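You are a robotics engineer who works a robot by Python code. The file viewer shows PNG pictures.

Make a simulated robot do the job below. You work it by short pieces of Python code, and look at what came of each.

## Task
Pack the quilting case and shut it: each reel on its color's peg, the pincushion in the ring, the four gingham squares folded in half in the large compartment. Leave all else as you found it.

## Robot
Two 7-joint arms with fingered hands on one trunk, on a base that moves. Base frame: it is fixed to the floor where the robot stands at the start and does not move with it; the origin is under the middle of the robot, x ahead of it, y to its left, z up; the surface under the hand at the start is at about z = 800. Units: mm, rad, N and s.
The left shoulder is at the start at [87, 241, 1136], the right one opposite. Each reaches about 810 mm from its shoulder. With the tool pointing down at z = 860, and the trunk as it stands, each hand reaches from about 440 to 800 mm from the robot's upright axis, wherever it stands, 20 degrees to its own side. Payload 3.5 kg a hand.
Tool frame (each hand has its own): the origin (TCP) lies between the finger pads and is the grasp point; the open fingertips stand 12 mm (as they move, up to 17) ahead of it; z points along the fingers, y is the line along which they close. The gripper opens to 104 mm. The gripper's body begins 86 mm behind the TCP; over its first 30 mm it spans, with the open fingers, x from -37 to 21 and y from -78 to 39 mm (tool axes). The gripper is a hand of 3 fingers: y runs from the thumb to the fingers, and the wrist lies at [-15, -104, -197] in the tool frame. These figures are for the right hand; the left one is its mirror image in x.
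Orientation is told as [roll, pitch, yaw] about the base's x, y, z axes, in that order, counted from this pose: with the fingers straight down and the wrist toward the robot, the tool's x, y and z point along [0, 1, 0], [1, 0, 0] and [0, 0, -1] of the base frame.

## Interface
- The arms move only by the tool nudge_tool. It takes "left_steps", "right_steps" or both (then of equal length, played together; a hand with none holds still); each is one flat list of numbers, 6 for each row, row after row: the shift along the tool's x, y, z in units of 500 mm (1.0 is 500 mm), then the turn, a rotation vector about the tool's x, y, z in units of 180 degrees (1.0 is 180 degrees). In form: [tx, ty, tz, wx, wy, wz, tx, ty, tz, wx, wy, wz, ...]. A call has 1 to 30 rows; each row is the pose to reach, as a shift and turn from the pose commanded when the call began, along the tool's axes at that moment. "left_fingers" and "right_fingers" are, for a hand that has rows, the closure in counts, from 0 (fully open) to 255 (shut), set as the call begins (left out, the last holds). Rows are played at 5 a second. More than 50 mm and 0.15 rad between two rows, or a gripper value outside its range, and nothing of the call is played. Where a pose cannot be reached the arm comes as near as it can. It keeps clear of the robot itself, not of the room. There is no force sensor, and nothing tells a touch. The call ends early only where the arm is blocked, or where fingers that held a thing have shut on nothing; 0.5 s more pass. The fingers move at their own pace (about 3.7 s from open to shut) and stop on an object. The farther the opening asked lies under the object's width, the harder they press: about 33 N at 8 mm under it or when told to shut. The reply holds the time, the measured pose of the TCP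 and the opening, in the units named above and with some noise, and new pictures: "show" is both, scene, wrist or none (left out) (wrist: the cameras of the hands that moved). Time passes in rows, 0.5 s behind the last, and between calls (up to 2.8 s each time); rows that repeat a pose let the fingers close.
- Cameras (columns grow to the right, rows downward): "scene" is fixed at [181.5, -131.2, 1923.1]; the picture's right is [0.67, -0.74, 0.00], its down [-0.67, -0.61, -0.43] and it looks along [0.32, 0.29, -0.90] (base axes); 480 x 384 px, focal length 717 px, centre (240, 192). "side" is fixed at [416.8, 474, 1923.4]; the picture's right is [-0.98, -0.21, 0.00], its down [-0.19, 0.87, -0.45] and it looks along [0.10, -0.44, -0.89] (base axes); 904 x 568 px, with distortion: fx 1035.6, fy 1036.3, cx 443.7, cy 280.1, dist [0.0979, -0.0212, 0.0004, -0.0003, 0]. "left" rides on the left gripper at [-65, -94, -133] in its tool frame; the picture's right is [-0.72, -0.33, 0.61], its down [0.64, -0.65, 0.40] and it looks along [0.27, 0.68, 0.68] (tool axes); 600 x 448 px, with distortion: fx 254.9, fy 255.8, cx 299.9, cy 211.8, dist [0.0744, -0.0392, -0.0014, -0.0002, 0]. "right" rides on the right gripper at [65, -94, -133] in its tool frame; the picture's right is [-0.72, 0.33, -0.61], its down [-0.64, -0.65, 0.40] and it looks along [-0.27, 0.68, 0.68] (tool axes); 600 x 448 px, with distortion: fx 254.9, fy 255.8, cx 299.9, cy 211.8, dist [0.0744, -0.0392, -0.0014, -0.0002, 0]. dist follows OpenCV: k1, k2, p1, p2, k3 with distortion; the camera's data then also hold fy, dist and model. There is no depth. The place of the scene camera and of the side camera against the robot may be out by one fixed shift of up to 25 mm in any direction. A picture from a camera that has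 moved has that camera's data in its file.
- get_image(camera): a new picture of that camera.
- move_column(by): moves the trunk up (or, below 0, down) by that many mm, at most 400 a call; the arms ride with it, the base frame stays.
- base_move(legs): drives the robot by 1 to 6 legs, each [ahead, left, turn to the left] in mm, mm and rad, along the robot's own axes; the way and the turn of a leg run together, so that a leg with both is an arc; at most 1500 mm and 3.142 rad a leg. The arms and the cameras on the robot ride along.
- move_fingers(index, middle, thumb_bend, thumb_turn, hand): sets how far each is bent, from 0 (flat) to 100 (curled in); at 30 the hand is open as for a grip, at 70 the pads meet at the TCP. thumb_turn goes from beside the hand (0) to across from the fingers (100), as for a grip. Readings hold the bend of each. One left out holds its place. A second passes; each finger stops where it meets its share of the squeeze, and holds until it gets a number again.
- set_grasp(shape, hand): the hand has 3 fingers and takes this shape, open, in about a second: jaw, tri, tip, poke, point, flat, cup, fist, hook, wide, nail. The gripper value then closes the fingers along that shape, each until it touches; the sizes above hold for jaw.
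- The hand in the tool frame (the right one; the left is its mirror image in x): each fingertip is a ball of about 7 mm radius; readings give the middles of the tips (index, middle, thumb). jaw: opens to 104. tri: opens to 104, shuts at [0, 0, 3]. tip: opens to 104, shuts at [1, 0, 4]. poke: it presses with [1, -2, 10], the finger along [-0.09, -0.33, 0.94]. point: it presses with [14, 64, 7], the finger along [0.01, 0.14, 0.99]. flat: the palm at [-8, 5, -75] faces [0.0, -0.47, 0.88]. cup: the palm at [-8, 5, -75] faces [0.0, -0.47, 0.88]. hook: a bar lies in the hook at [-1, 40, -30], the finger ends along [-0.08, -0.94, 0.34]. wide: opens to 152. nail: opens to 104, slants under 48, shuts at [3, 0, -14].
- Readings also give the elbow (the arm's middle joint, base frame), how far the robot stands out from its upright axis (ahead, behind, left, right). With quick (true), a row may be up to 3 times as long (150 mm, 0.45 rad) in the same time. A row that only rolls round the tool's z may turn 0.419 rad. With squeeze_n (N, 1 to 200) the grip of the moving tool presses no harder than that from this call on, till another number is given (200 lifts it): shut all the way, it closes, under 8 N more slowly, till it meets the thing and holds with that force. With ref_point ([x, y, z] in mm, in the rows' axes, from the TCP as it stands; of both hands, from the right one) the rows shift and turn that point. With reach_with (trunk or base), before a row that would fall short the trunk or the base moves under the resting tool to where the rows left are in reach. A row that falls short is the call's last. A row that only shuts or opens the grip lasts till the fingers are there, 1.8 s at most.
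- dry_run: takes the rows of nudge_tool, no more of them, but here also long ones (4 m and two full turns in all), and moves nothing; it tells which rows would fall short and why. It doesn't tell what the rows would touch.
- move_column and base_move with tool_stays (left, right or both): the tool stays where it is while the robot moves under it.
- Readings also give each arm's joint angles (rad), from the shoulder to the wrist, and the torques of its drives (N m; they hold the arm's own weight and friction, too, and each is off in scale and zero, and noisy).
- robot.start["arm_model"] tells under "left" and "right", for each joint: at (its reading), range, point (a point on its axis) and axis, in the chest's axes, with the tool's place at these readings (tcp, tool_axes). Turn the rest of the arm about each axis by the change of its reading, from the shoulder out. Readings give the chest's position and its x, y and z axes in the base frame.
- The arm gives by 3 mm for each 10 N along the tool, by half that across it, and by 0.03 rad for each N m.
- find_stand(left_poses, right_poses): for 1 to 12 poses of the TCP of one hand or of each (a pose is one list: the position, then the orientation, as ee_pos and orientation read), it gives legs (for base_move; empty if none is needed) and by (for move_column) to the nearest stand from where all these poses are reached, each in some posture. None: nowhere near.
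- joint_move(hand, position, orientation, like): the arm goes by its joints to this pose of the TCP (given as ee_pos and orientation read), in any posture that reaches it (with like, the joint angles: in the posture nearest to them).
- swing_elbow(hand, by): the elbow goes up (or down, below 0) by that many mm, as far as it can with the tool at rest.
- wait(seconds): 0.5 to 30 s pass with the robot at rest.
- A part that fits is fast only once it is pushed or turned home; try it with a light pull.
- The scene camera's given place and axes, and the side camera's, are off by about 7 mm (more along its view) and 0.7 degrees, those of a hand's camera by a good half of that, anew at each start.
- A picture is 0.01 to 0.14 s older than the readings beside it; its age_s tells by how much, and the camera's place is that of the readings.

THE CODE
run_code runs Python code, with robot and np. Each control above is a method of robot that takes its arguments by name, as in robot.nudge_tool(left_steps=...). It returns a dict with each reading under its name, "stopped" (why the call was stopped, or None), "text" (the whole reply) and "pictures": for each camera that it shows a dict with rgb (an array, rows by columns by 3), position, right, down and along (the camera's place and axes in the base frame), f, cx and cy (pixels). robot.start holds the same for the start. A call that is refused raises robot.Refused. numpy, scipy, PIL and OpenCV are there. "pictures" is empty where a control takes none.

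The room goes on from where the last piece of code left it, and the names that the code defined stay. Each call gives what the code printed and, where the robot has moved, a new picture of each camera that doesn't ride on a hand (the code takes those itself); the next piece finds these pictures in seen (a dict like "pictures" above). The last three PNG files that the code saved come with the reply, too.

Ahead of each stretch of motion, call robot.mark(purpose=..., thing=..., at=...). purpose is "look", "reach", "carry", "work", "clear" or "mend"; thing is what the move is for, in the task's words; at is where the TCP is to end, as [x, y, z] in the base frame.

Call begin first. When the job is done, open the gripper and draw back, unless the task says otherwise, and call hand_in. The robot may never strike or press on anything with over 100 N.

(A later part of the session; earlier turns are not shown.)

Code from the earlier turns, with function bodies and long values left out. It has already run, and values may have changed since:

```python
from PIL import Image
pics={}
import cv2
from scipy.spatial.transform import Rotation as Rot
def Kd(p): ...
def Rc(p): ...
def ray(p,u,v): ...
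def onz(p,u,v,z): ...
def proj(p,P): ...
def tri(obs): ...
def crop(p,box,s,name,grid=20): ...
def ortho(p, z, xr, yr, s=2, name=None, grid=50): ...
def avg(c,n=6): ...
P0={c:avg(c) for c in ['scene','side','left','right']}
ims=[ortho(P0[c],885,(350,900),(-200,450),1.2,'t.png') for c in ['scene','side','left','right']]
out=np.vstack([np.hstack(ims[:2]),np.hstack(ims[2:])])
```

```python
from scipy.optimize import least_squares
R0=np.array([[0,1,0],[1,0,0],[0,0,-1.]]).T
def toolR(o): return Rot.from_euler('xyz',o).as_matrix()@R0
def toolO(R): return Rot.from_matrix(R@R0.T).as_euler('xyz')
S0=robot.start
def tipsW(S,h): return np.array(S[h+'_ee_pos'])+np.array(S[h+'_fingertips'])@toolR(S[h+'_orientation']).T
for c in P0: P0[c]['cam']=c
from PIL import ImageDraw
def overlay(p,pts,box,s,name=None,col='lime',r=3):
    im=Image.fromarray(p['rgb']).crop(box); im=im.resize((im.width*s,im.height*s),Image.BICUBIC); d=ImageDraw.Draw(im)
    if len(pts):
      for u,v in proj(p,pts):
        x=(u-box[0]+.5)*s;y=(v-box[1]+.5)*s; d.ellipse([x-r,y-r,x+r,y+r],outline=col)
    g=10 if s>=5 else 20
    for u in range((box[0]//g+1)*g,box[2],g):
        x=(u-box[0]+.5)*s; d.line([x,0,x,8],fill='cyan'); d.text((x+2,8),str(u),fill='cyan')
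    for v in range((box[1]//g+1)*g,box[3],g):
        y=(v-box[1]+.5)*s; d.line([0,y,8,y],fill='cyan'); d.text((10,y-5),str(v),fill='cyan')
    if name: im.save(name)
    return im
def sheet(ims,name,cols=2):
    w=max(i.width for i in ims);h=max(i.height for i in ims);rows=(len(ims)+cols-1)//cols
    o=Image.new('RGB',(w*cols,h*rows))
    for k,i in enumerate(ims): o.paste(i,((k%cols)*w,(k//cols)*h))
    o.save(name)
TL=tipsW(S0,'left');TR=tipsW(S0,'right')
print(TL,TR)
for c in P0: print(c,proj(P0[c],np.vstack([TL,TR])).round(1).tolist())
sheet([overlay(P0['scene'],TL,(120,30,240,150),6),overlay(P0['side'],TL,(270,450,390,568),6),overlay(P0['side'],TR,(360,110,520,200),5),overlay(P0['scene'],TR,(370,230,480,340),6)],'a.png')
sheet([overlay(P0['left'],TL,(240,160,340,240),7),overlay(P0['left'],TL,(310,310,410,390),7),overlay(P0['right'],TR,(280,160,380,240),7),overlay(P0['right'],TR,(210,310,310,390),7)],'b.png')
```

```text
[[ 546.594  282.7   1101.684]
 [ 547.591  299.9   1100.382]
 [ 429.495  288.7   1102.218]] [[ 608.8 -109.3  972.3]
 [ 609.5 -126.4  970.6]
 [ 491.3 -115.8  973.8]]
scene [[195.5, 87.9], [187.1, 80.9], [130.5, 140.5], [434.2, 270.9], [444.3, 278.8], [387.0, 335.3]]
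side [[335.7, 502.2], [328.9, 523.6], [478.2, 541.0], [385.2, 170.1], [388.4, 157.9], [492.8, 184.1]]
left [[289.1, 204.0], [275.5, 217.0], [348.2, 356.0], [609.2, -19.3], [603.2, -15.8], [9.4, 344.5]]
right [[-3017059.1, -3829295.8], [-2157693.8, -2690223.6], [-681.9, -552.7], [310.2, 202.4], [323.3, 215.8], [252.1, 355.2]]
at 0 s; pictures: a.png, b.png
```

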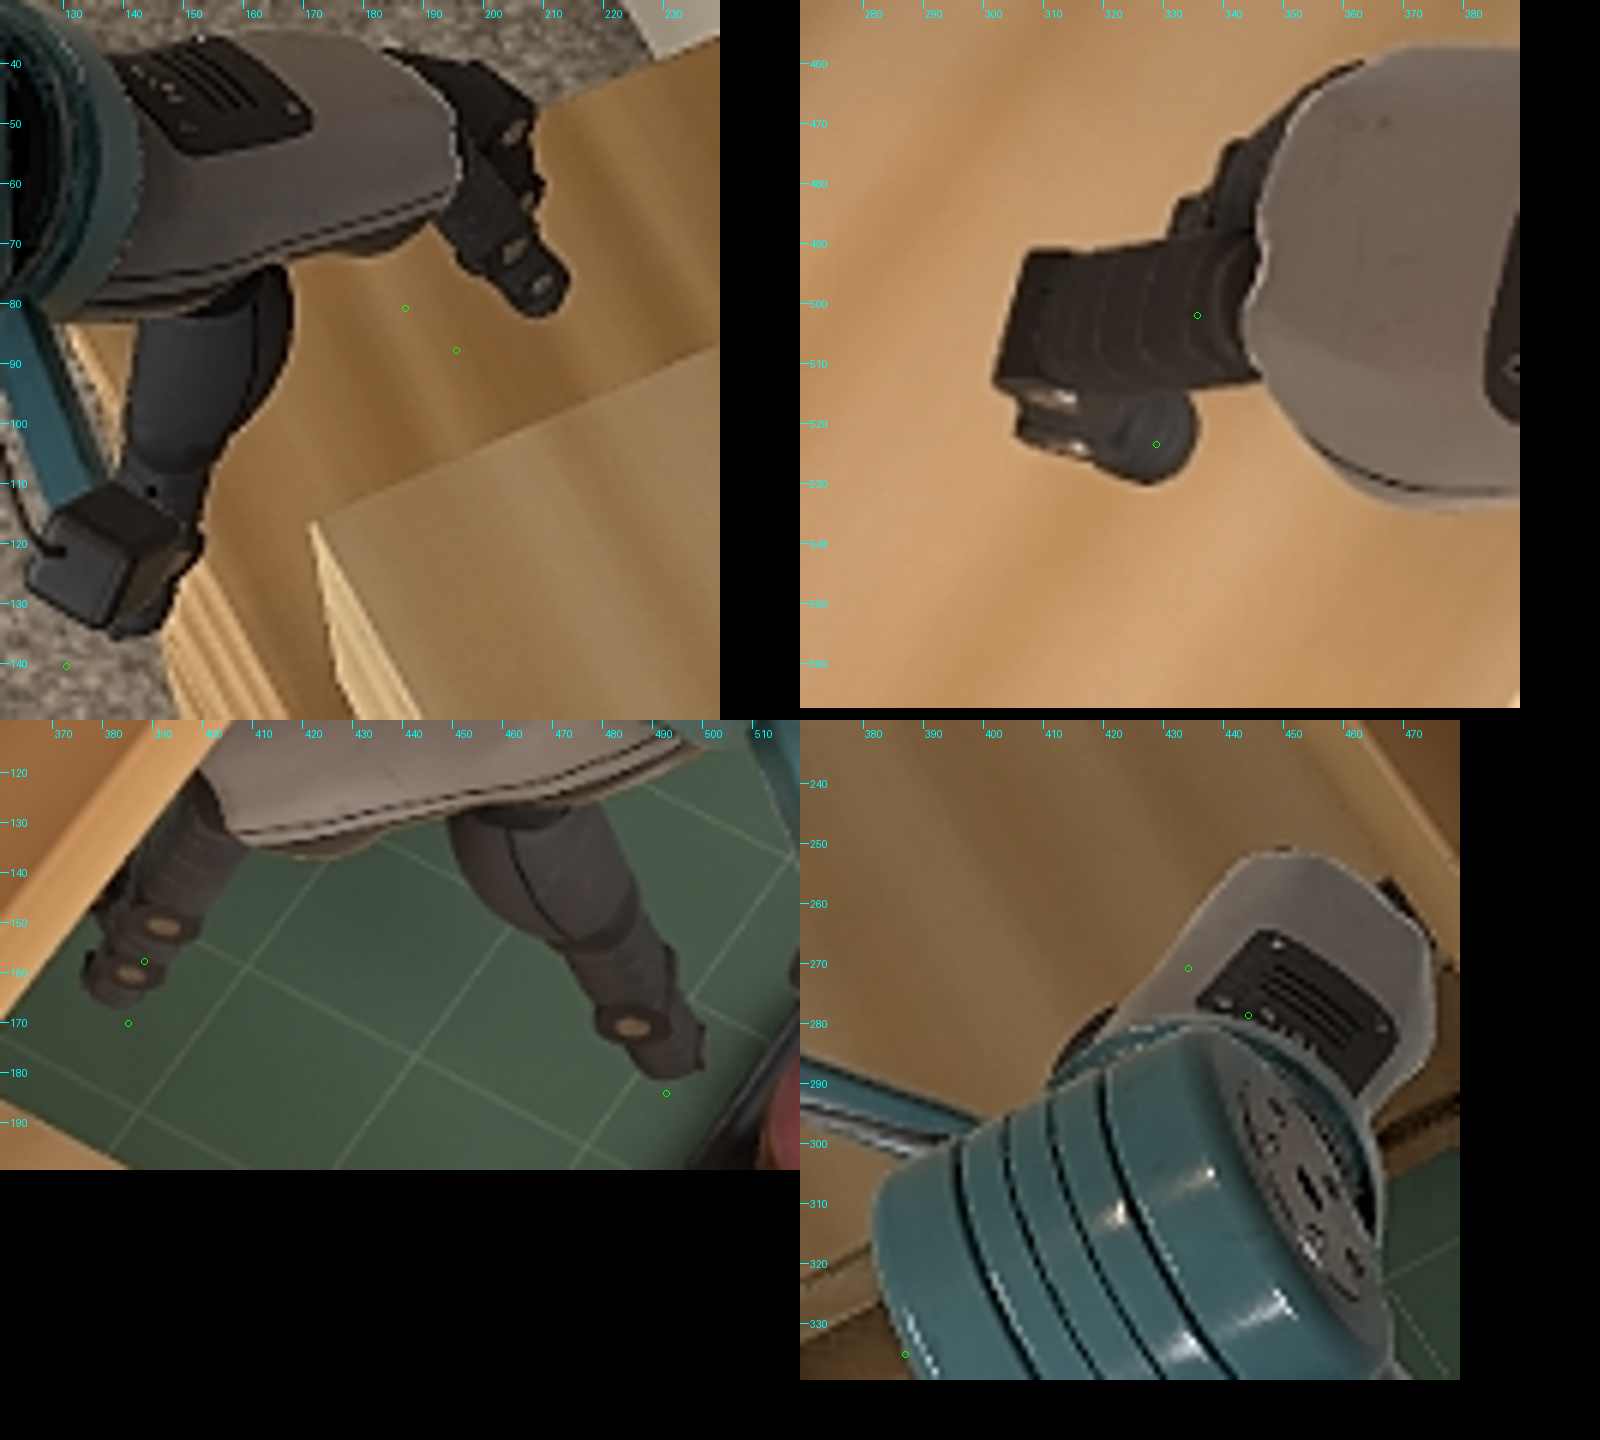

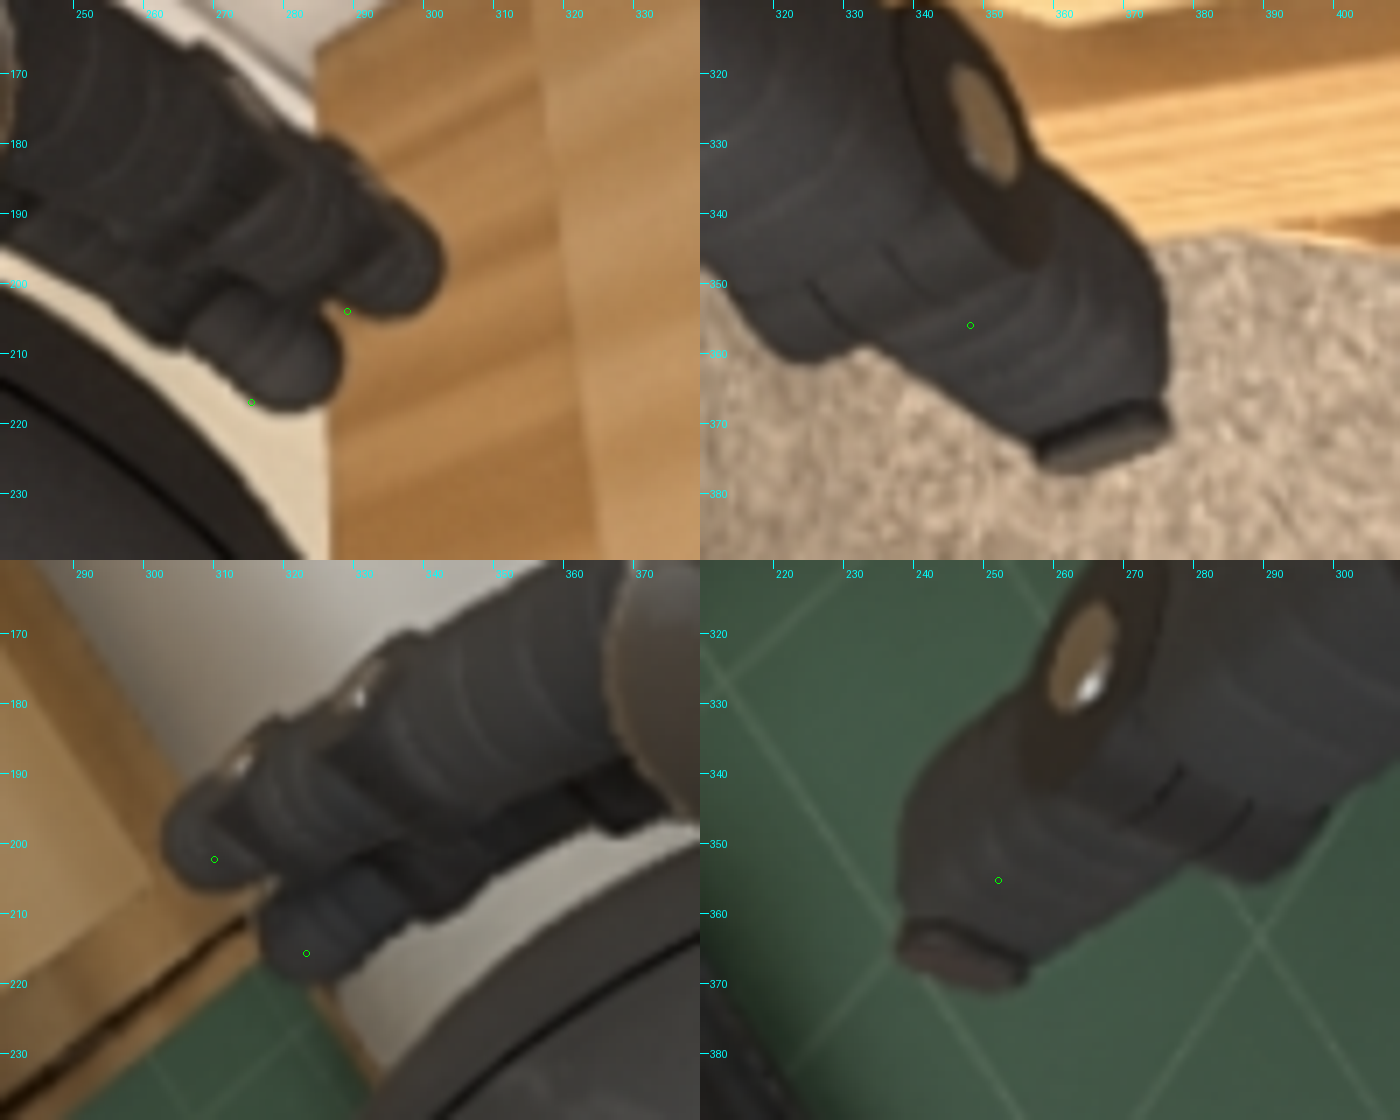

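```python
CAMS=['scene','side','left','right']
CAL={c:np.zeros(6) for c in CAMS}
def corr(p,cal=None):
    cal=CAL if cal is None else cal
    x=cal[p['cam']]; R=Rc(p); U,_,Vt=np.linalg.svd(R); R=U@Vt
    q=dict(p); q['position']=np.array(p['position'])+R.T@x[:3]
    Rn=Rot.from_rotvec(x[3:]).as_matrix()@R
    q['right'],q['down'],q['along']=Rn; return q
def fproj(p,P):
    c=(np.atleast_2d(P)-p['position'])@Rc(p).T; K,d=Kd(p)
    a=c[:,0]/c[:,2];b=c[:,1]/c[:,2];r2=a*a+b*b;k=1+d[0]*r2+d[1]*r2**2+d[4]*r2**3
    return np.stack([K[0,0]*(a*k+2*d[2]*a*b+d[3]*(r2+2*a*a))+K[0,2],K[1,1]*(b*k+d[2]*(r2+2*b*b)+2*d[3]*a*b)+K[1,2]],1)
def o2px(c,x,y): return proj(P0[c],[900-y/1.2,450-x/1.2,885])[0]
OBS=[] # (name,pic,u,v,sigma)
KNOWN={'Li0':TL[0],'Lm0':TL[1],'Lt0':TL[2],'Ri0':TR[0],'Rm0':TR[1],'Rt0':TR[2]}
def ob(n,p,u,v,s=0.7): OBS.append((n,p,u,v,s))
ob('Li0',P0['left'],294.8,196.8);ob('Lm0',P0['left'],280.3,210.3);ob('Lt0',P0['left'],360.5,355,2.5)
ob('Ri0',P0['right'],310.7,198.7);ob('Rm0',P0['right'],324.3,212.3);ob('Rt0',P0['right'],253,350,2.5)
ob('Lm0',P0['side'],326.5,521,1);ob('Ri0',P0['side'],383.5,160,1.3);ob('Rt0',P0['side'],492,174.5,1.3)
ob('Li0',P0['scene'],208.5,77,1)
# text patches by template matching in the top views
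g=[cv2.cvtColor(i,cv2.COLOR_RGB2GRAY).astype('f4') for i in ims]
def match(T,I,x,y,sr=45):
    h,w=T.shape; x0=int(x-w//2-sr);y0=int(y-h//2-sr)
    S=I[y0:y0+h+2*sr,x0:x0+w+2*sr]; m=cv2.matchTemplate(S,T,cv2.TM_CCOEFF_NORMED)
    j,i=np.unravel_index(m.argmax(),m.shape)
    f=lambda a,b,c:0.5*(a-c)/(a-2*b+c)
    return x0+w//2+i+f(*m[j,i-1:i+2]),y0+h//2+j+f(*m[j-1:j+2,i]),m.max()
for n,(x,y) in {'Q':(322,264),'L':(405,291),'G':(500,325)}.items():
    T=g[1][y-25:y+26,x-25:x+26]
    for k,c in enumerate(CAMS):
        if c=='right' and n=='Q': continue
        a,b,s=match(T,g[k],x,y,35); print(n,c,round(a,1),round(b,1),round(s,2)); ob(n,P0[c],*o2px(c,a,b),0.4)
ob('lidFL',P0['scene'],171.5,116.2);ob('lidFL',P0['left'],*o2px('left',86,418),1.2)
ob('lidBL',P0['side'],67.3,496);ob('lidBL',P0['left'],*o2px('left',213,66),1)
ob('lidFR',P0['scene'],304,357,1.2);ob('lidFR',P0['side'],559.5,295.5)
ob('knob',P0['scene'],249,212.3);ob('knob',P0['side'],427.3,444.5,1);ob('knob',P0['left'],504,231,1)
ob('shelf',P0['scene'],308,11,1.5);ob('shelf',P0['side'],315,210,2)
ob('trayBL',P0['scene'],399,363,1.5);ob('trayBL',P0['side'],479.5,229,1.5);ob('trayBL',P0['right'],196,352,1.5)
def BA(verbose=True,extra=None):
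    global CAL,PT
    names=sorted({o[0] for o in OBS if o[0] not in KNOWN})
    X0=[]
    for n in names: X0.append(tri([(corr(o[1]),o[2],o[3]) for o in OBS if o[0]==n])[0])
    x0=np.concatenate([np.concatenate([CAL[c] for c in CAMS]),np.zeros(3),np.ravel(X0)])
    def un(x): return {c:x[6*i:6*i+6] for i,c in enumerate(CAMS)},x[24:27],dict(zip(names,x[27:].reshape(-1,3)))
    def res(x):
        cal,sh,pt=un(x); r=[]; cache={}
        for n,p,u,v,s in OBS:
            if id(p) not in cache: cache[id(p)]=corr(p,cal)
            r+=list((fproj(cache[id(p)],KNOWN[n] if n in KNOWN else pt[n])[0]-[u,v])/s)
        for c in ('scene','side'):
            r+=list((cal[c][:3]-Rc(P0[c])@sh)/[4,4,7])+list(cal[c][3:]/0.008)
        for c in ('left','right'):
            r+=list(cal[c][:3]/[2.5,2.5,4])+list(cal[c][3:]/0.005)
        r+=list(sh/12)
        if extra: r+=list(extra(pt))
        return np.array(r)
    s=least_squares(res,x0,x_scale=np.concatenate([np.tile([1,1,1,.002,.002,.002],4),np.ones(len(x0)-24)]),loss='soft_l1',f_scale=2)
    CAL,sh,PT=un(s.x)
    if verbose:
        print('cost',s.cost,'shift',sh)
        for c in CAMS: print(c,CAL[c][:3],np.degrees(CAL[c][3:]))
        r=res(s.x)
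        for i,o in enumerate(OBS):
            if np.abs(r[2*i:2*i+2]).max()>1.8: print(' res',o[0],o[1]['cam'],r[2*i:2*i+2]*o[4])
        for n in names: print(n,PT[n].round(1))
def ex0(pt):
    z=np.array([pt[n][2] for n in ['Q','L','G','lidFL','lidBL','lidFR']]); return (z-z.mean())/0.7
BA(extra=ex0)
```

```text
Q scene 327.6 238.7 0.96
Q side 322.0 264.0 1.0
Q left 330.0 265.2 0.95
L scene 409.6 266.9 0.96
L side 405.0 291.0 1.0
L left 412.3 293.4 0.95
L right 392.2 289.0 0.98
G scene 503.5 302.5 0.94
G side 500.0 325.0 1.0
G left 506.4 328.6 0.94
G right 486.5 323.8 0.96
cost 12.559634305687739 shift [ -3.546  -1.029 -19.604]
scene [-5.862 12.92  21.18 ] [-0.139  0.686  0.461]
side [ 1.56  5.63 20.9 ] [ 0.122  0.067 -0.295]
left [-4.662  4.369  7.062] [0.302 0.003 0.043]
right [-0.395  2.393 -0.066] [0.153 0.058 0.083]
G [624.6  41.2 887.4]
L [652.8 118.2 887.4]
Q [675.2 185.5 887.4]
knob [501.  166.4 910.9]
lidBL [836.5 281.6 887.4]
lidFL [550.1 384.7 887.4]
lidFR [398.4 -33.6 887.3]
shelf [ 571.8  152.5 1319.4]
trayBL [ 505.9 -137.8  812.3]
at 0 s; pictures: none, as the robot has not moved
```

```python
ANG=np.radians(-19.9)
RW=Rot.from_euler('z',ANG).as_matrix()   # room (u,v,z) -> base
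def B(p): return np.array(p,float)@RW.T
def U(p): return np.array(p,float)@RW
def room(p):
    q=corr(p); 
    for k in ('position','right','down','along'): q[k]=U(q[k])
    return q
sc,sd,lf,rt=[room(P0[c]) for c in CAMS]
for n in PT: print(n,U(PT[n]).round(1))
print('shelf front scene',onz(sc,308,11,1319),onz(sc,478,246,1319),'side',onz(sd,315,210,1319),onz(sd,476,0,1319),'wall end',onz(sd,66,75,1319))
def onplane(p,u,v,ax,val):
    r=ray(p,u,v);o=np.array(p['position']);return o+r*(val-o[ax])/r[ax]
print('shelf bottom corner',onplane(sd,316,224,0,486),onplane(sc,306.5,22,0,486))
print('case bottom FR',onplane(sc,300.5,369,0,386),'FL',onplane(sc,175.5,142,0,386))
print('wall base',onz(sd,0,455,800),onz(sd,232,179,800))
print('BR',onz(rt,301,206,887.4))
sheet([overlay(sc,[],(230,195,270,235),16),overlay(sd,[],(405,425,445,465),16),overlay(lf,[],(484,211,524,251),16),overlay(sc,[],(285,335,335,375),14)],'a.png')
ortho(sd,800,(150,900),(-550,600),1.4,'b.png')
ortho(rt,800,(150,900),(-750,400),1.4,'c.png')
```

```text
G [573.2 251.4 887.4]
L [573.6 333.3 887.4]
Q [571.8 404.2 887.4]
knob [414.4 327.  910.9]
lidBL [690.7 549.5 887.4]
lidFL [386.3 549.  887.4]
lidFR [386.1 104.1 887.3]
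shelf [ 485.8  338.  1319.4]
trayBL [522.6  42.6 812.3]
shelf front scene [ 486.641  338.441 1319.   ] [ 490.775   47.822 1319.   ] side [ 485.437  337.958 1319.   ] [ 487.129  133.008 1319.   ] wall end [ 691.291  340.368 1319.   ]
shelf bottom corner [ 486.     339.362 1302.207] [ 486.     337.873 1302.636]
case bottom FR [386.    102.302 809.767] FL [386.    552.28  796.473]
wall base [821.183 549.626 800.   ] [824.329 137.815 800.   ]
BR [688.869 103.301 887.4  ]
at 0 s; pictures: a.png, b.png, c.png
```

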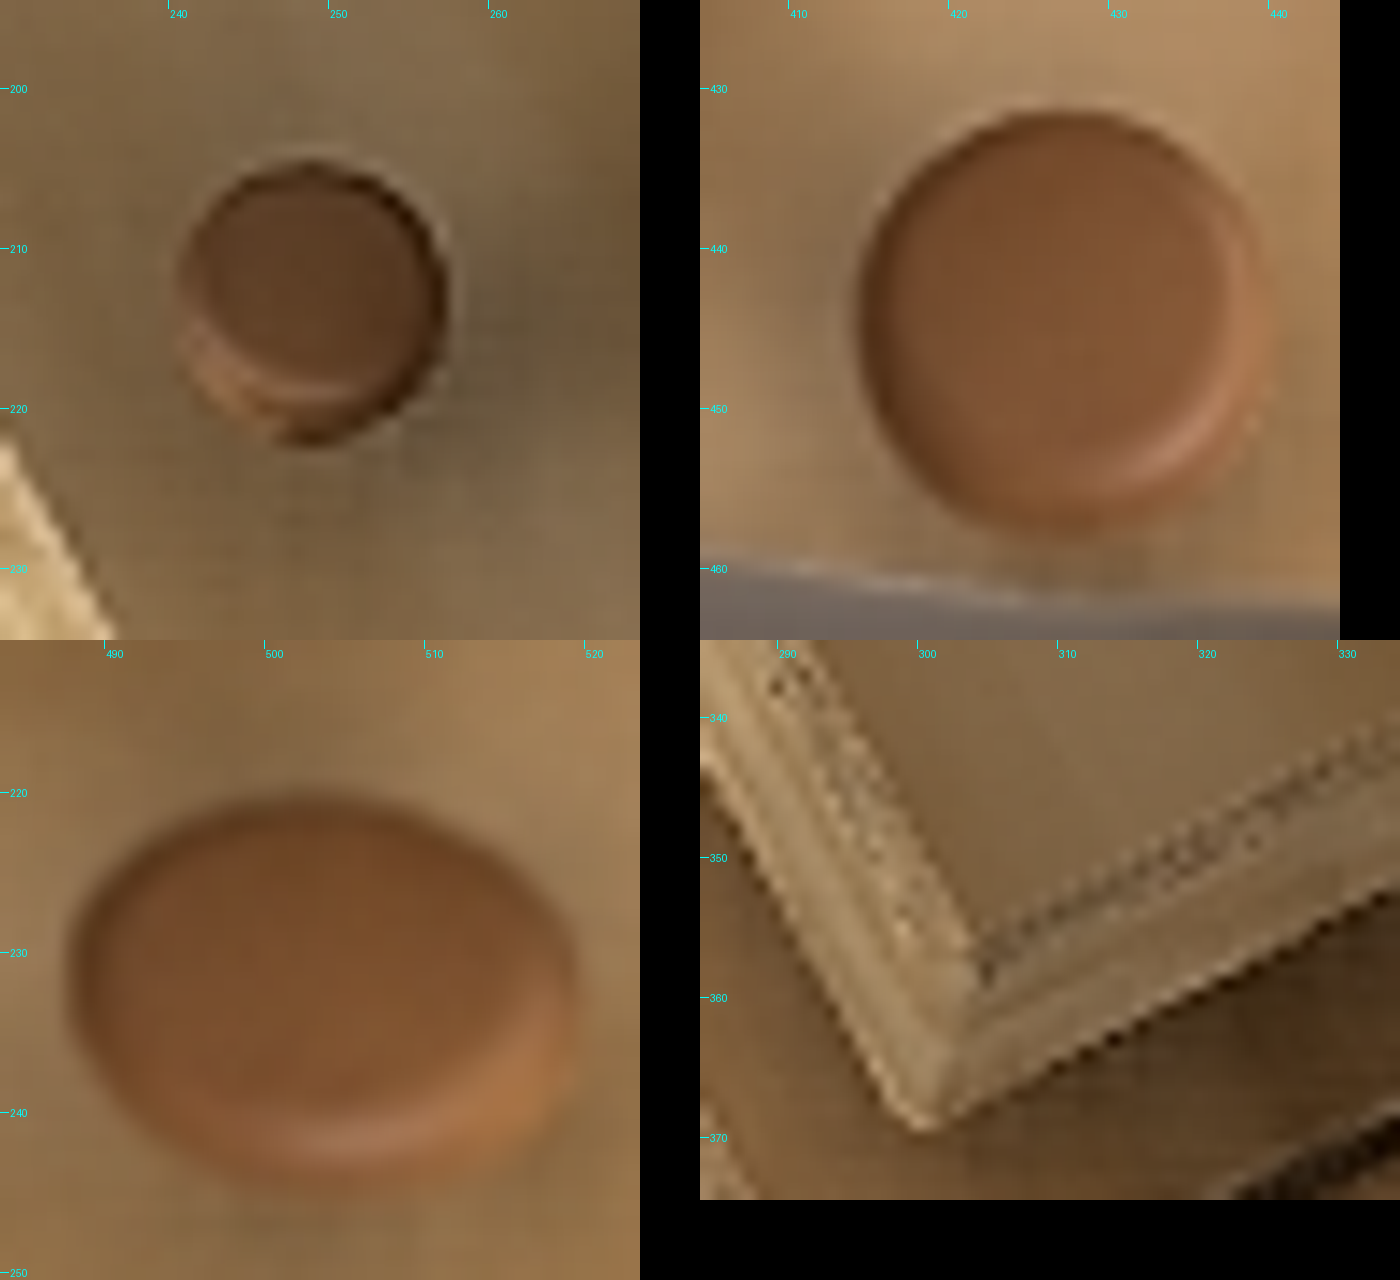

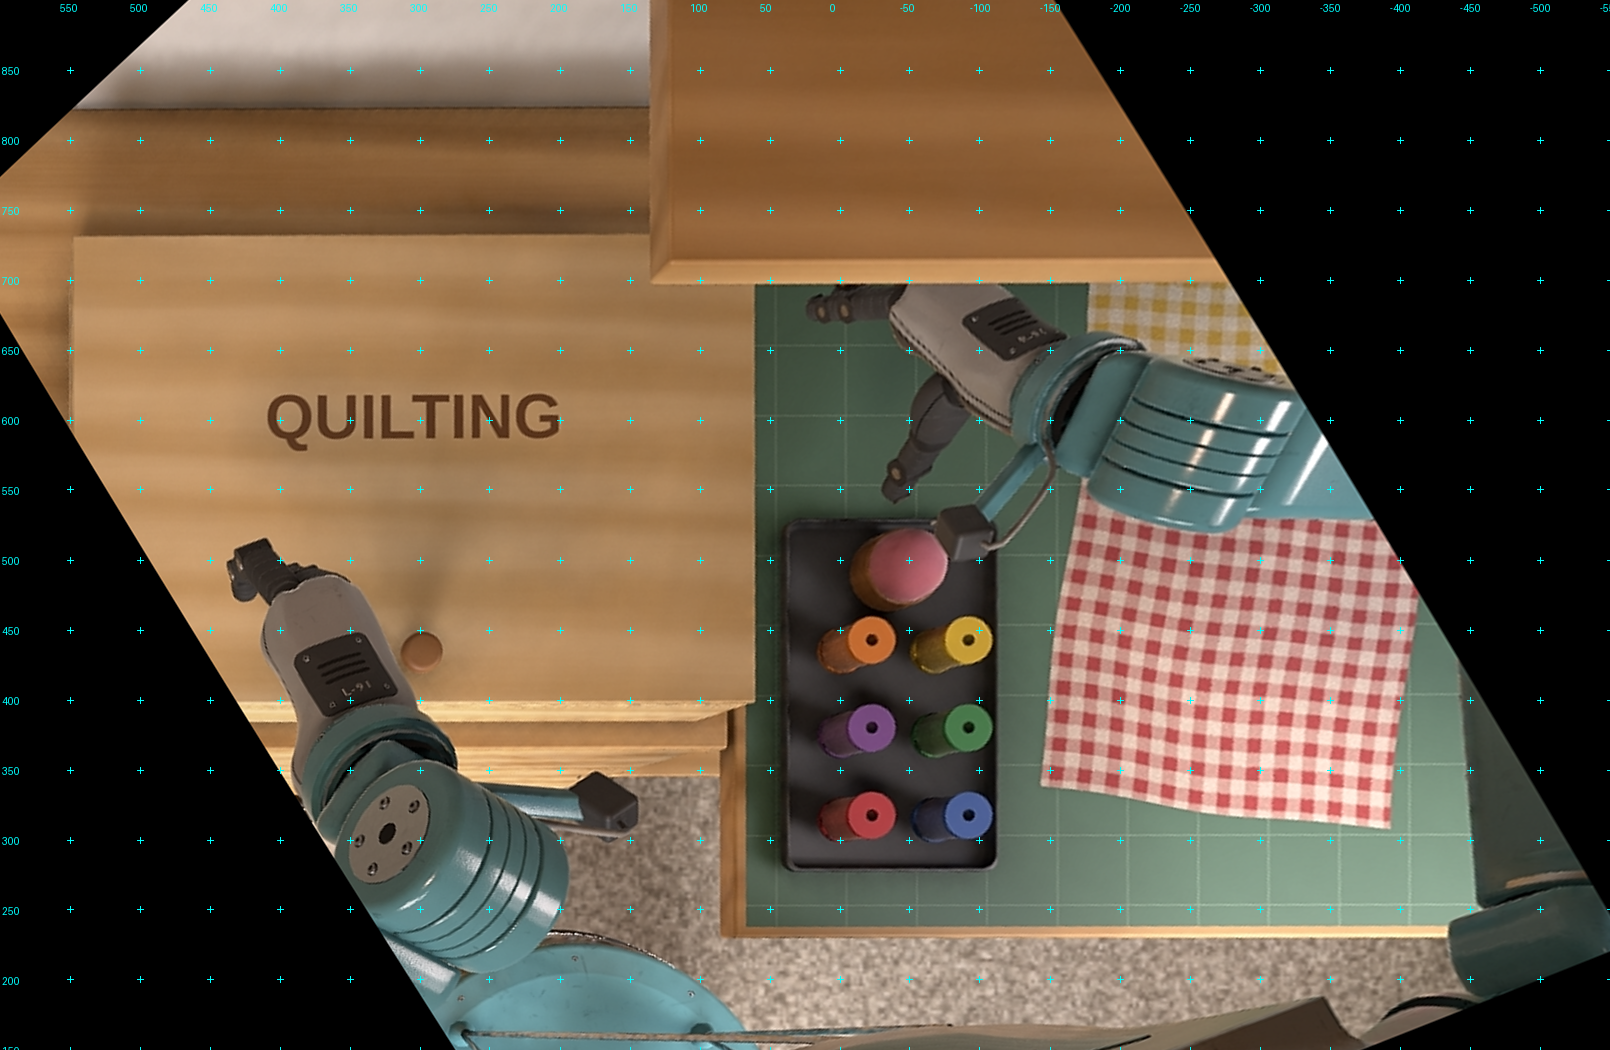

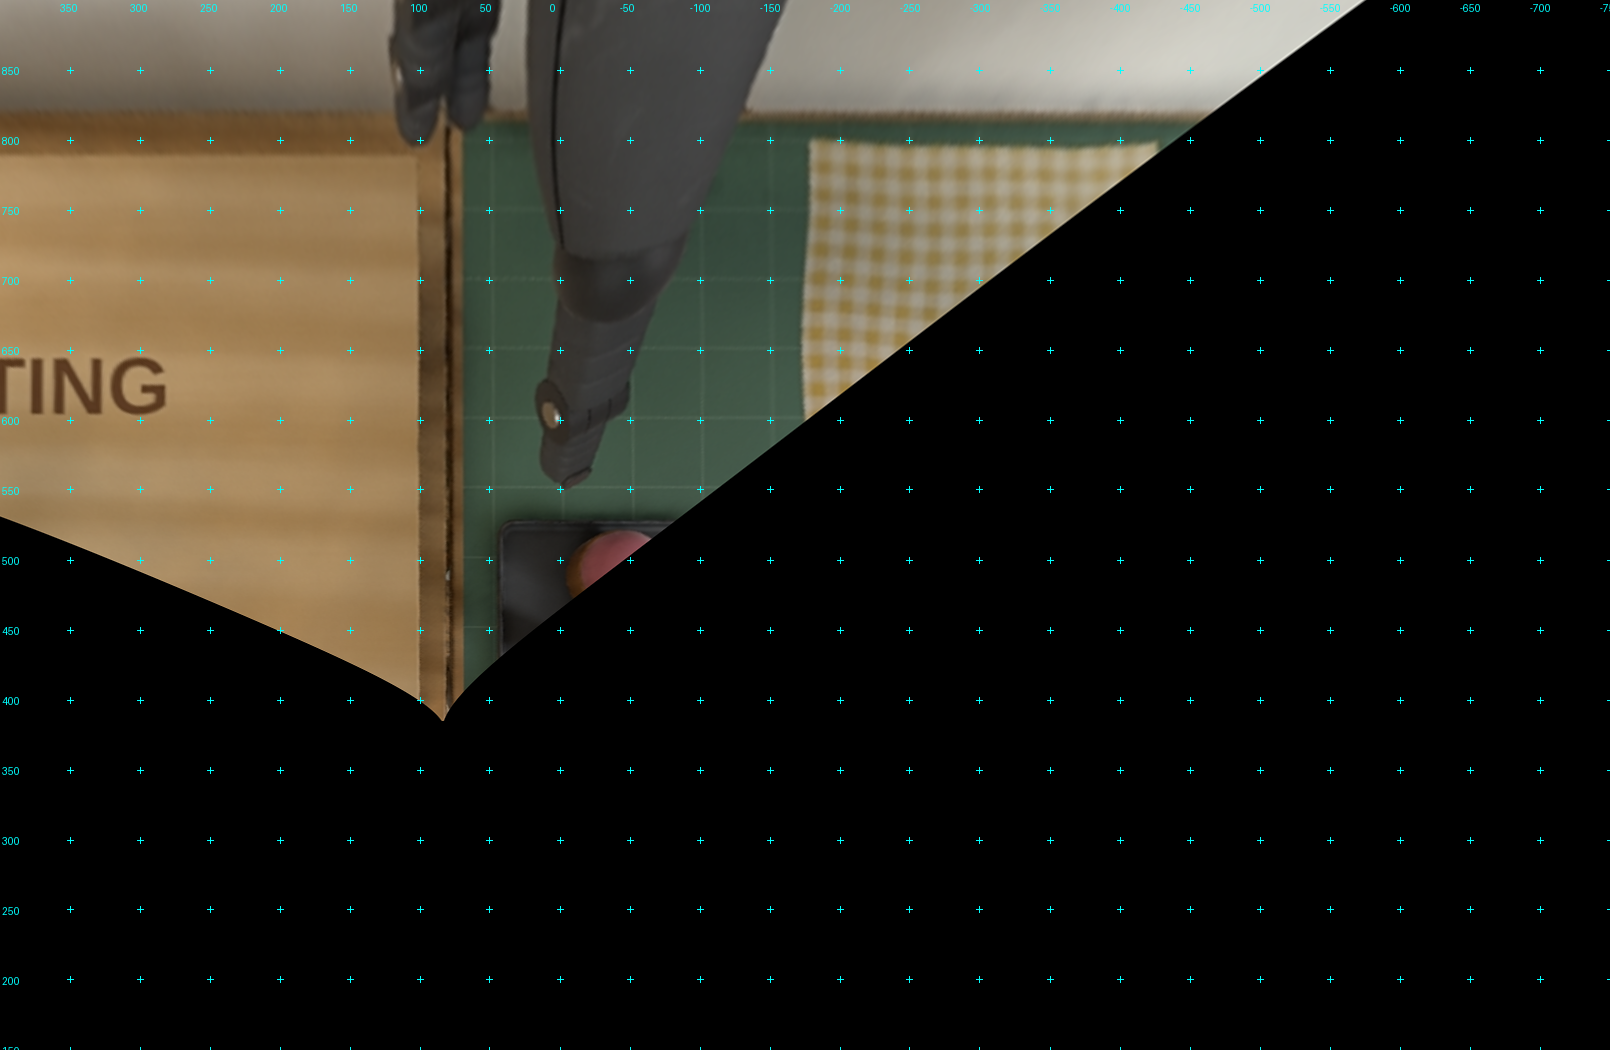

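```python
from scipy.interpolate import CubicSpline, PchipInterpolator
from scipy.spatial.transform import Slerp, RotationSpline
ST=dict(S0); CMD={}
def meas(h,S=None):
    S=S or ST; return U(S[h+'_ee_pos']),RW.T@toolR(S[h+'_orientation'])
for h in ('left','right'): CMD[h]=meas(h)
def upd(r):
    for k,v in r.items():
        if k not in('pictures','text'): ST[k]=v
def rx(a): return Rot.from_euler('x',a,degrees=True).as_matrix()
def ry(a): return Rot.from_euler('y',a,degrees=True).as_matrix()
def rz(a): return Rot.from_euler('z',a,degrees=True).as_matrix()
def Rd(yaw=0): return rz(yaw)@R0    # fingers down, room yaw
def rang(A,Bm): return np.linalg.norm(Rot.from_matrix(A.T@Bm).as_rotvec())
def dense(start,wps,blend=30):
    """polyline with rounded corners; returns dense positions, rotations and a cost length"""
    W=[start]+[(np.array(p,float),R) for p,R in wps]
    L=[max(np.linalg.norm(b[0]-a[0]),rang(a[1],b[1])*330,1e-3) for a,b in zip(W,W[1:])]
    s=np.concatenate([[0],np.cumsum(L)]); n=max(int(s[-1]),20)+1; t=np.linspace(0,s[-1],n)
    P=np.stack([np.interp(t,s,[w[0][k] for w in W]) for k in range(3)],1)
    Q=Slerp(s,Rot.from_matrix([w[1] for w in W]))(np.clip(t,0,s[-1])).as_quat()
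    for i in range(1,n):
        if Q[i]@Q[i-1]<0: Q[i]=-Q[i]
    X=np.hstack([P,Q]); Y=X.copy(); k0=int(blend/(s[-1]/(n-1)))
    for i in range(n):
        k=min(k0,i,n-1-i); Y[i]=X[i-k:i+k+1].mean(0)
    return t,Y
def prof(Ltot,v,n=None,v_end=None):
    # row by row arc length with soft start and stop
    if n is None: n=max(2,int(np.ceil(Ltot/v))+2) if Ltot>v*0.5 else 2
    w=np.ones(n); 
    if n>=3: w[0]=0.5; w[-1]=0.35
    if n>=5: w[0]=0.35; w[1]=0.8; w[-1]=0.25; w[-2]=0.65
    return np.cumsum(w)/w.sum()*Ltot
def plan(h,wps,v=42,n=None,blend=30,start=None):
    t,Y=dense(start or CMD[h],wps,blend); ss=prof(t[-1],v,n)
    out=[]
    for s in ss:
        y=np.array([np.interp(s,t,Y[:,k]) for k in range(7)]); out.append((y[:3],Rot.from_quat(y[3:]).as_matrix()))
    return out
def plan2(wl,wr,v=42,blend=30):
    n=max(len(plan('left',wl,v,blend=blend)),len(plan('right',wr,v,blend=blend)))
    return plan('left',wl,n=n,blend=blend),plan('right',wr,n=n,blend=blend)
def rows(h,poses,start=None):
    p0,Rr=start or CMD[h]; o=[]
    for p,R in poses: o+=list(Rr.T@(np.array(p)-p0)/500)+list(Rot.from_matrix(Rr.T@R).as_rotvec()/np.pi)
    return [float(x) for x in o]
def status():
    for h in ('left','right'):
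        p,R=meas(h); print(h,'tcp',p.round(1),'err',(p-CMD[h][0]).round(1),round(np.degrees(rang(R,CMD[h][1])),1),'open',ST[h+'_opening'],'elbow',U(ST[h+'_elbow']).round(),'q',ST[h+'_joint angles'])
def play(left=None,right=None,lf=None,rf=None,quiet=False,**kw):
    n=len(left or right); i=0
    while i<n:
        m=n-i if n-i<=30 else (30 if n-i>40 else (n-i+1)//2)
        a={}
        if left: a['left_steps']=rows('left',left[i:i+m])
        if right: a['right_steps']=rows('right',right[i:i+m])
        if lf is not None: a['left_fingers']=lf
        if rf is not None: a['right_fingers']=rf
        r=robot.nudge_tool(**a,**kw); upd(r)
        if left: CMD['left']=(np.array(left[i+m-1][0],float),left[i+m-1][1])
        if right: CMD['right']=(np.array(right[i+m-1][0],float),right[i+m-1][1])
        bad=r['stopped'] or any(np.linalg.norm(meas(h)[0]-CMD[h][0])>12 for h,x in (('left',left),('right',right)) if x)
        if bad:
            print('STOPPED',r['stopped']); print(r['text']); status(); raise RuntimeError('move ended short')
        i+=m
    if not quiet: status()
    return r
def dry(left=None,right=None):
    a={}
    sub=lambda x:[x[int(i)] for i in np.unique(np.linspace(0,len(x)-1,min(30,len(x))).round())]
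    if left: a['left_steps']=rows('left',sub(left))
    if right: a['right_steps']=rows('right',sub(right))
    r=robot.dry_run(**a); print(r['text']); return r
def mark(purpose,thing,at): robot.mark(purpose=purpose,thing=thing,at=[float(x) for x in B(at)])
def pic(c,n=4):
    p=avg(c,n); p['cam']=c; return p
# arm model
AM=S0['arm_model']
def fk(h,q):
    m=AM[h]; R=np.eye(3); t=np.zeros(3); pts=[];axs=[]
    for i in range(7):
        a=np.array(m['axis'][i]);a=a/np.linalg.norm(a); p=np.array(m['point'][i])
        pts.append(R@p+t); axs.append(R@a)
        Ri=Rot.from_rotvec(a*(q[i]-m['at'][i])).as_matrix()
        t=t+R@(p-Ri@p); R=R@Ri
    return R@np.array(m['tcp'])+t,R@np.array(m['tool_axes']).T,np.array(pts),np.array(axs)
def chest(S=None):
    S=S or ST; return U(S['chest position']),RW.T@np.array(S['chest axes']).T
def ik(h,p,R,q0,ch=None,it=60):
    c,Cx=ch or chest(); pt=Cx.T@(np.array(p)-c); Rt=Cx.T@R; q=np.array(q0,float); lo,hi=np.array(AM[h]['range']).T
    for _ in range(it):
        P,Rr,pts,axs=fk(h,q); e=np.concatenate([pt-P,300*Rot.from_matrix(Rt@Rr.T).as_rotvec()])
        if np.linalg.norm(e)<0.3: break
        J=np.vstack([np.cross(axs,P-pts).T,300*axs.T]); w=np.ones(7)
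        for _2 in range(3):
            Jw=J*w; dq=w*(Jw.T@np.linalg.solve(Jw@Jw.T+100*np.eye(6),e))
            hit=((q<=lo+.03)&(dq<0))|((q>=hi-.03)&(dq>0))
            if not (hit&(w>0)).any(): break
            w[hit]=0
        dq*=min(1,.3/(np.abs(dq).max()+1e-9)); q=np.clip(q+dq,lo+.03,hi-.03)
    return q,np.linalg.norm(e),pts@Cx.T+c
def track(h,poses,ch=None,q=None,every=4):
    q=np.array(ST[h+'_joint angles'] if q is None else q)
    for i,(p,R) in enumerate(poses):
        q,e,pts=ik(h,p,R,q,ch)
        if e>1 or i%every==0 or i==len(poses)-1: print(i,np.round(p),'e',round(e,1),'q',q.round(2),'elb',pts[3].round(),'wr',pts[5].round())
    return q
HU,HZ=690,865
def lidP(th,r,nn,v): 
    t=np.radians(th); return np.array([HU-r*np.cos(t)+nn*np.sin(t),v,HZ+r*np.sin(t)+nn*np.cos(t)])
def Rside(th): 
    t=np.radians(th); y=np.array([np.sin(t),0,np.cos(t)]); z=np.array([0,1.,0]); return np.stack([np.cross(y,z),y,z],1)
RK=ry(-18)@Rd(-90); print(RK)
pl=plan('left',[([400,327,970],RK),([414,327,902],RK)]+[(lidP(t,276,37,327),RK) for t in range(5,46,5)])
pr=plan('right',[([516,30,1060],Rside(45))]+[(lidP(t,260,10,119),Rside(t)) for t in range(45,111,5)])
track('left',pl);track('right',pr)
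r=dry(left=pl); r=dry(right=pr); print(r.keys())
```

```text
[[ 0.951  0.     0.309]
 [ 0.    -1.     0.   ]
 [ 0.309  0.    -0.951]]
0 [ 362.  435. 1102.] e 0.1 q [ 1.81  1.11 -1.03  2.08  1.36 -1.67  0.85] elb [  56.  553. 1158.] wr [ 257.  417. 1299.]
4 [ 371.  409. 1070.] e 0.0 q [ 1.68  1.18 -1.02  2.13  1.44 -1.39  0.43] elb [  39.  556. 1140.] wr [ 256.  427. 1261.]
8 [ 381.  381. 1036.] e 0.0 q [ 1.56  1.17 -1.02  2.09  1.6  -1.19 -0.11] elb [  41.  556. 1123.] wr [ 274.  439. 1224.]
12 [ 391.  353. 1002.] e 0.0 q [ 1.48  1.08 -1.04  1.98  1.78 -1.18 -0.69] elb [  66.  550. 1104.] wr [ 310.  442. 1190.]
16 [403. 328. 957.] e 0.0 q [ 1.41  0.93 -1.07  1.84  1.87 -1.27 -1.18] elb [ 104.  535. 1081.] wr [ 355.  432. 1149.]
20 [446. 327. 998.] e 0.0 q [ 1.54  0.78 -1.07  1.63  1.89 -1.38 -1.2 ] elb [ 149.  517. 1098.] wr [ 400.  431. 1190.]
24 [ 521.  327. 1086.] e 0.0 q [ 1.79  0.47 -1.07  1.09  1.9  -1.58 -1.32] elb [ 223.  459. 1159.] wr [ 474.  431. 1279.]
0 [556.  78. 977.] e 0.0 q [ 1.48  0.58 -1.12  1.97  0.83 -1.67  1.17] elb [ 457. -244. 1076.] wr [ 461.   19. 1172.]
4 [ 544.   63. 1002.] e 0.0 q [ 1.22  0.91 -0.92  2.25  0.74 -1.17  1.27] elb [ 412. -345. 1045.] wr [ 443.  -83. 1139.]
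8 [ 531.   48. 1029.] e 0.1 q [ 0.75  1.12 -0.68  2.31  0.41 -0.46  1.53] elb [ 345. -411. 1022.] wr [ 439. -152. 1070.]
12 [ 518.   33. 1055.] e 0.0 q [ 0.28  0.84 -0.29  2.17  0.12  0.11  1.65] elb [ 282. -386.  932.] wr [ 450. -170.  989.]
16 [ 542.  119. 1079.] e 0.0 q [ 0.57  0.58 -0.5   2.04  0.12 -0.09  1.65] elb [ 329. -299.  903.] wr [ 468.  -78. 1004.]
20 [ 663.  119. 1123.] e 0.1 q [ 1.08  0.71 -0.74  1.74  0.64 -0.33  1.89] elb [ 415. -298. 1001.] wr [ 562.  -78. 1094.]
24 [ 781.  119. 1109.] e 0.1 q [ 1.52  0.6  -1.12  1.08  1.72 -0.42  1.35] elb [ 458. -248. 1086.] wr [ 677.  -78. 1127.]
25 [ 788.  119. 1106.] e 0.0 q [ 1.52  0.57 -1.09  1.02  1.77 -0.46  1.3 ] elb [ 460. -239. 1086.] wr [ 685.  -78. 1127.]
every row is in reach
left fingertips at the last pose, as now bent (base frame): [[577.0, 77.0, 1082.0], [592.0, 71.0, 1086.0], [622.0, 185.0, 1085.0]]
every row is in reach
right fingertips at the last pose, as now bent (base frame): [[836.0, -173.0, 1091.0], [832.0, -170.0, 1075.0], [730.0, -136.0, 1126.0]]
dict_keys(['stopped', 'text', 'every row is in reach', 'right fingertips at the last pose, as now bent (base frame)', 'pictures'])
at 0 s; pictures: scene, side
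```

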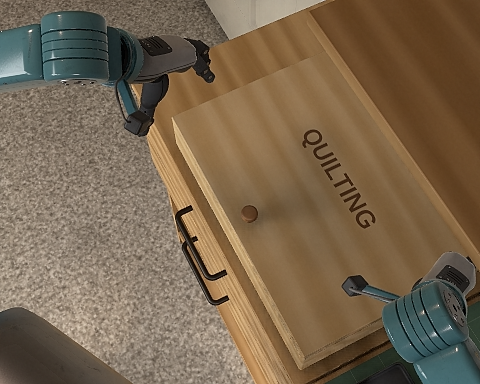

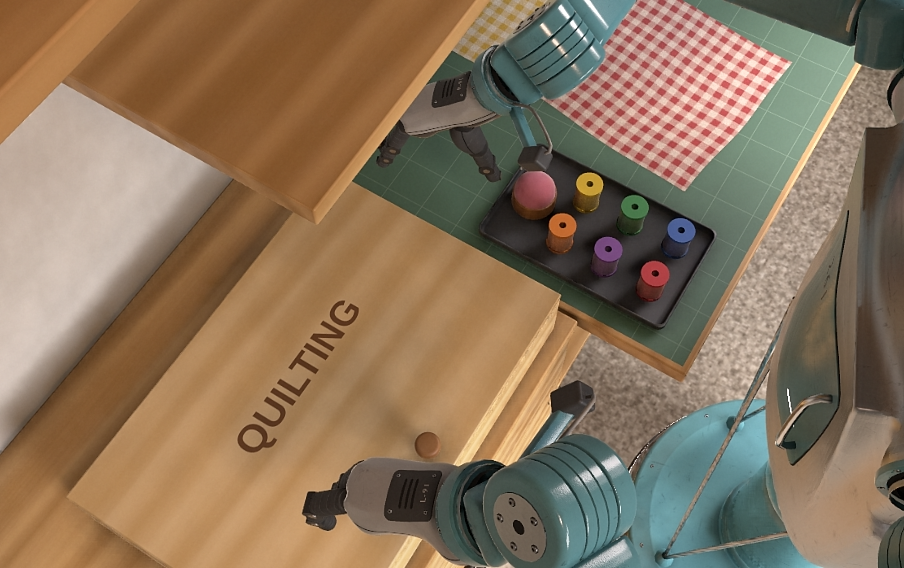

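```python
mark('reach','knob of the quilting case lid',[414,327,902])
upd(robot.set_grasp(shape='tip',hand='left'))
pl,pr=plan2([([404,327,945],RK)],[([530,35,1060],Rside(55))])
print(len(pl))
play(pl,pr,lf=115,rf=60)
print(ST['left_fingertips'],ST['left_bend'],ST['right_fingertips'],ST['robot x, y, heading'],ST['chest position'])
P1={c:pic(c) for c in CAMS}
l1=room(P1['left']);r1=room(P1['right'])
overlay(l1,[[414.4,327,910.9],[414.4,327,887.4]]+list(U(tipsW(ST,'left'))),(0,0,600,448),2,'a.png')
overlay(r1,[[690,104,887.4],[386,104,887.4],[690,104,800],[386,104,800]],(0,0,600,448),2,'b.png')
```

```text
18
left tcp [404.4 326.8 944.5] err [ 0.4 -0.2 -0.5] 0.3 open 56.5 elbow [ 105.  533. 1074.] q [1.388, 0.925, -1.07, 1.836, 1.857, -1.264, -1.201]
right tcp [ 529.7   34.8 1059.8] err [-0.3 -0.2 -0.2] 0.2 open 80.3 elbow [ 284. -377.  922.] q [0.302, 0.798, -0.298, 2.157, 0.295, 0.056, 1.62]
[[-0.1, 34.6, 3.9], [10.2, -3.5, -45.9], [-0.2, -36.7, 2.8]] [48.0, 93.0, 48.0, 100.0] [[6.4, 46.7, 4.3], [-11.3, 47.0, 3.8], [-0.6, -47.8, 2.7]] [-0.6, -3.2, -0.002] [67.7, -0.0, 1138.1]
at 5 s; pictures: scene, side, a.png, b.png
```

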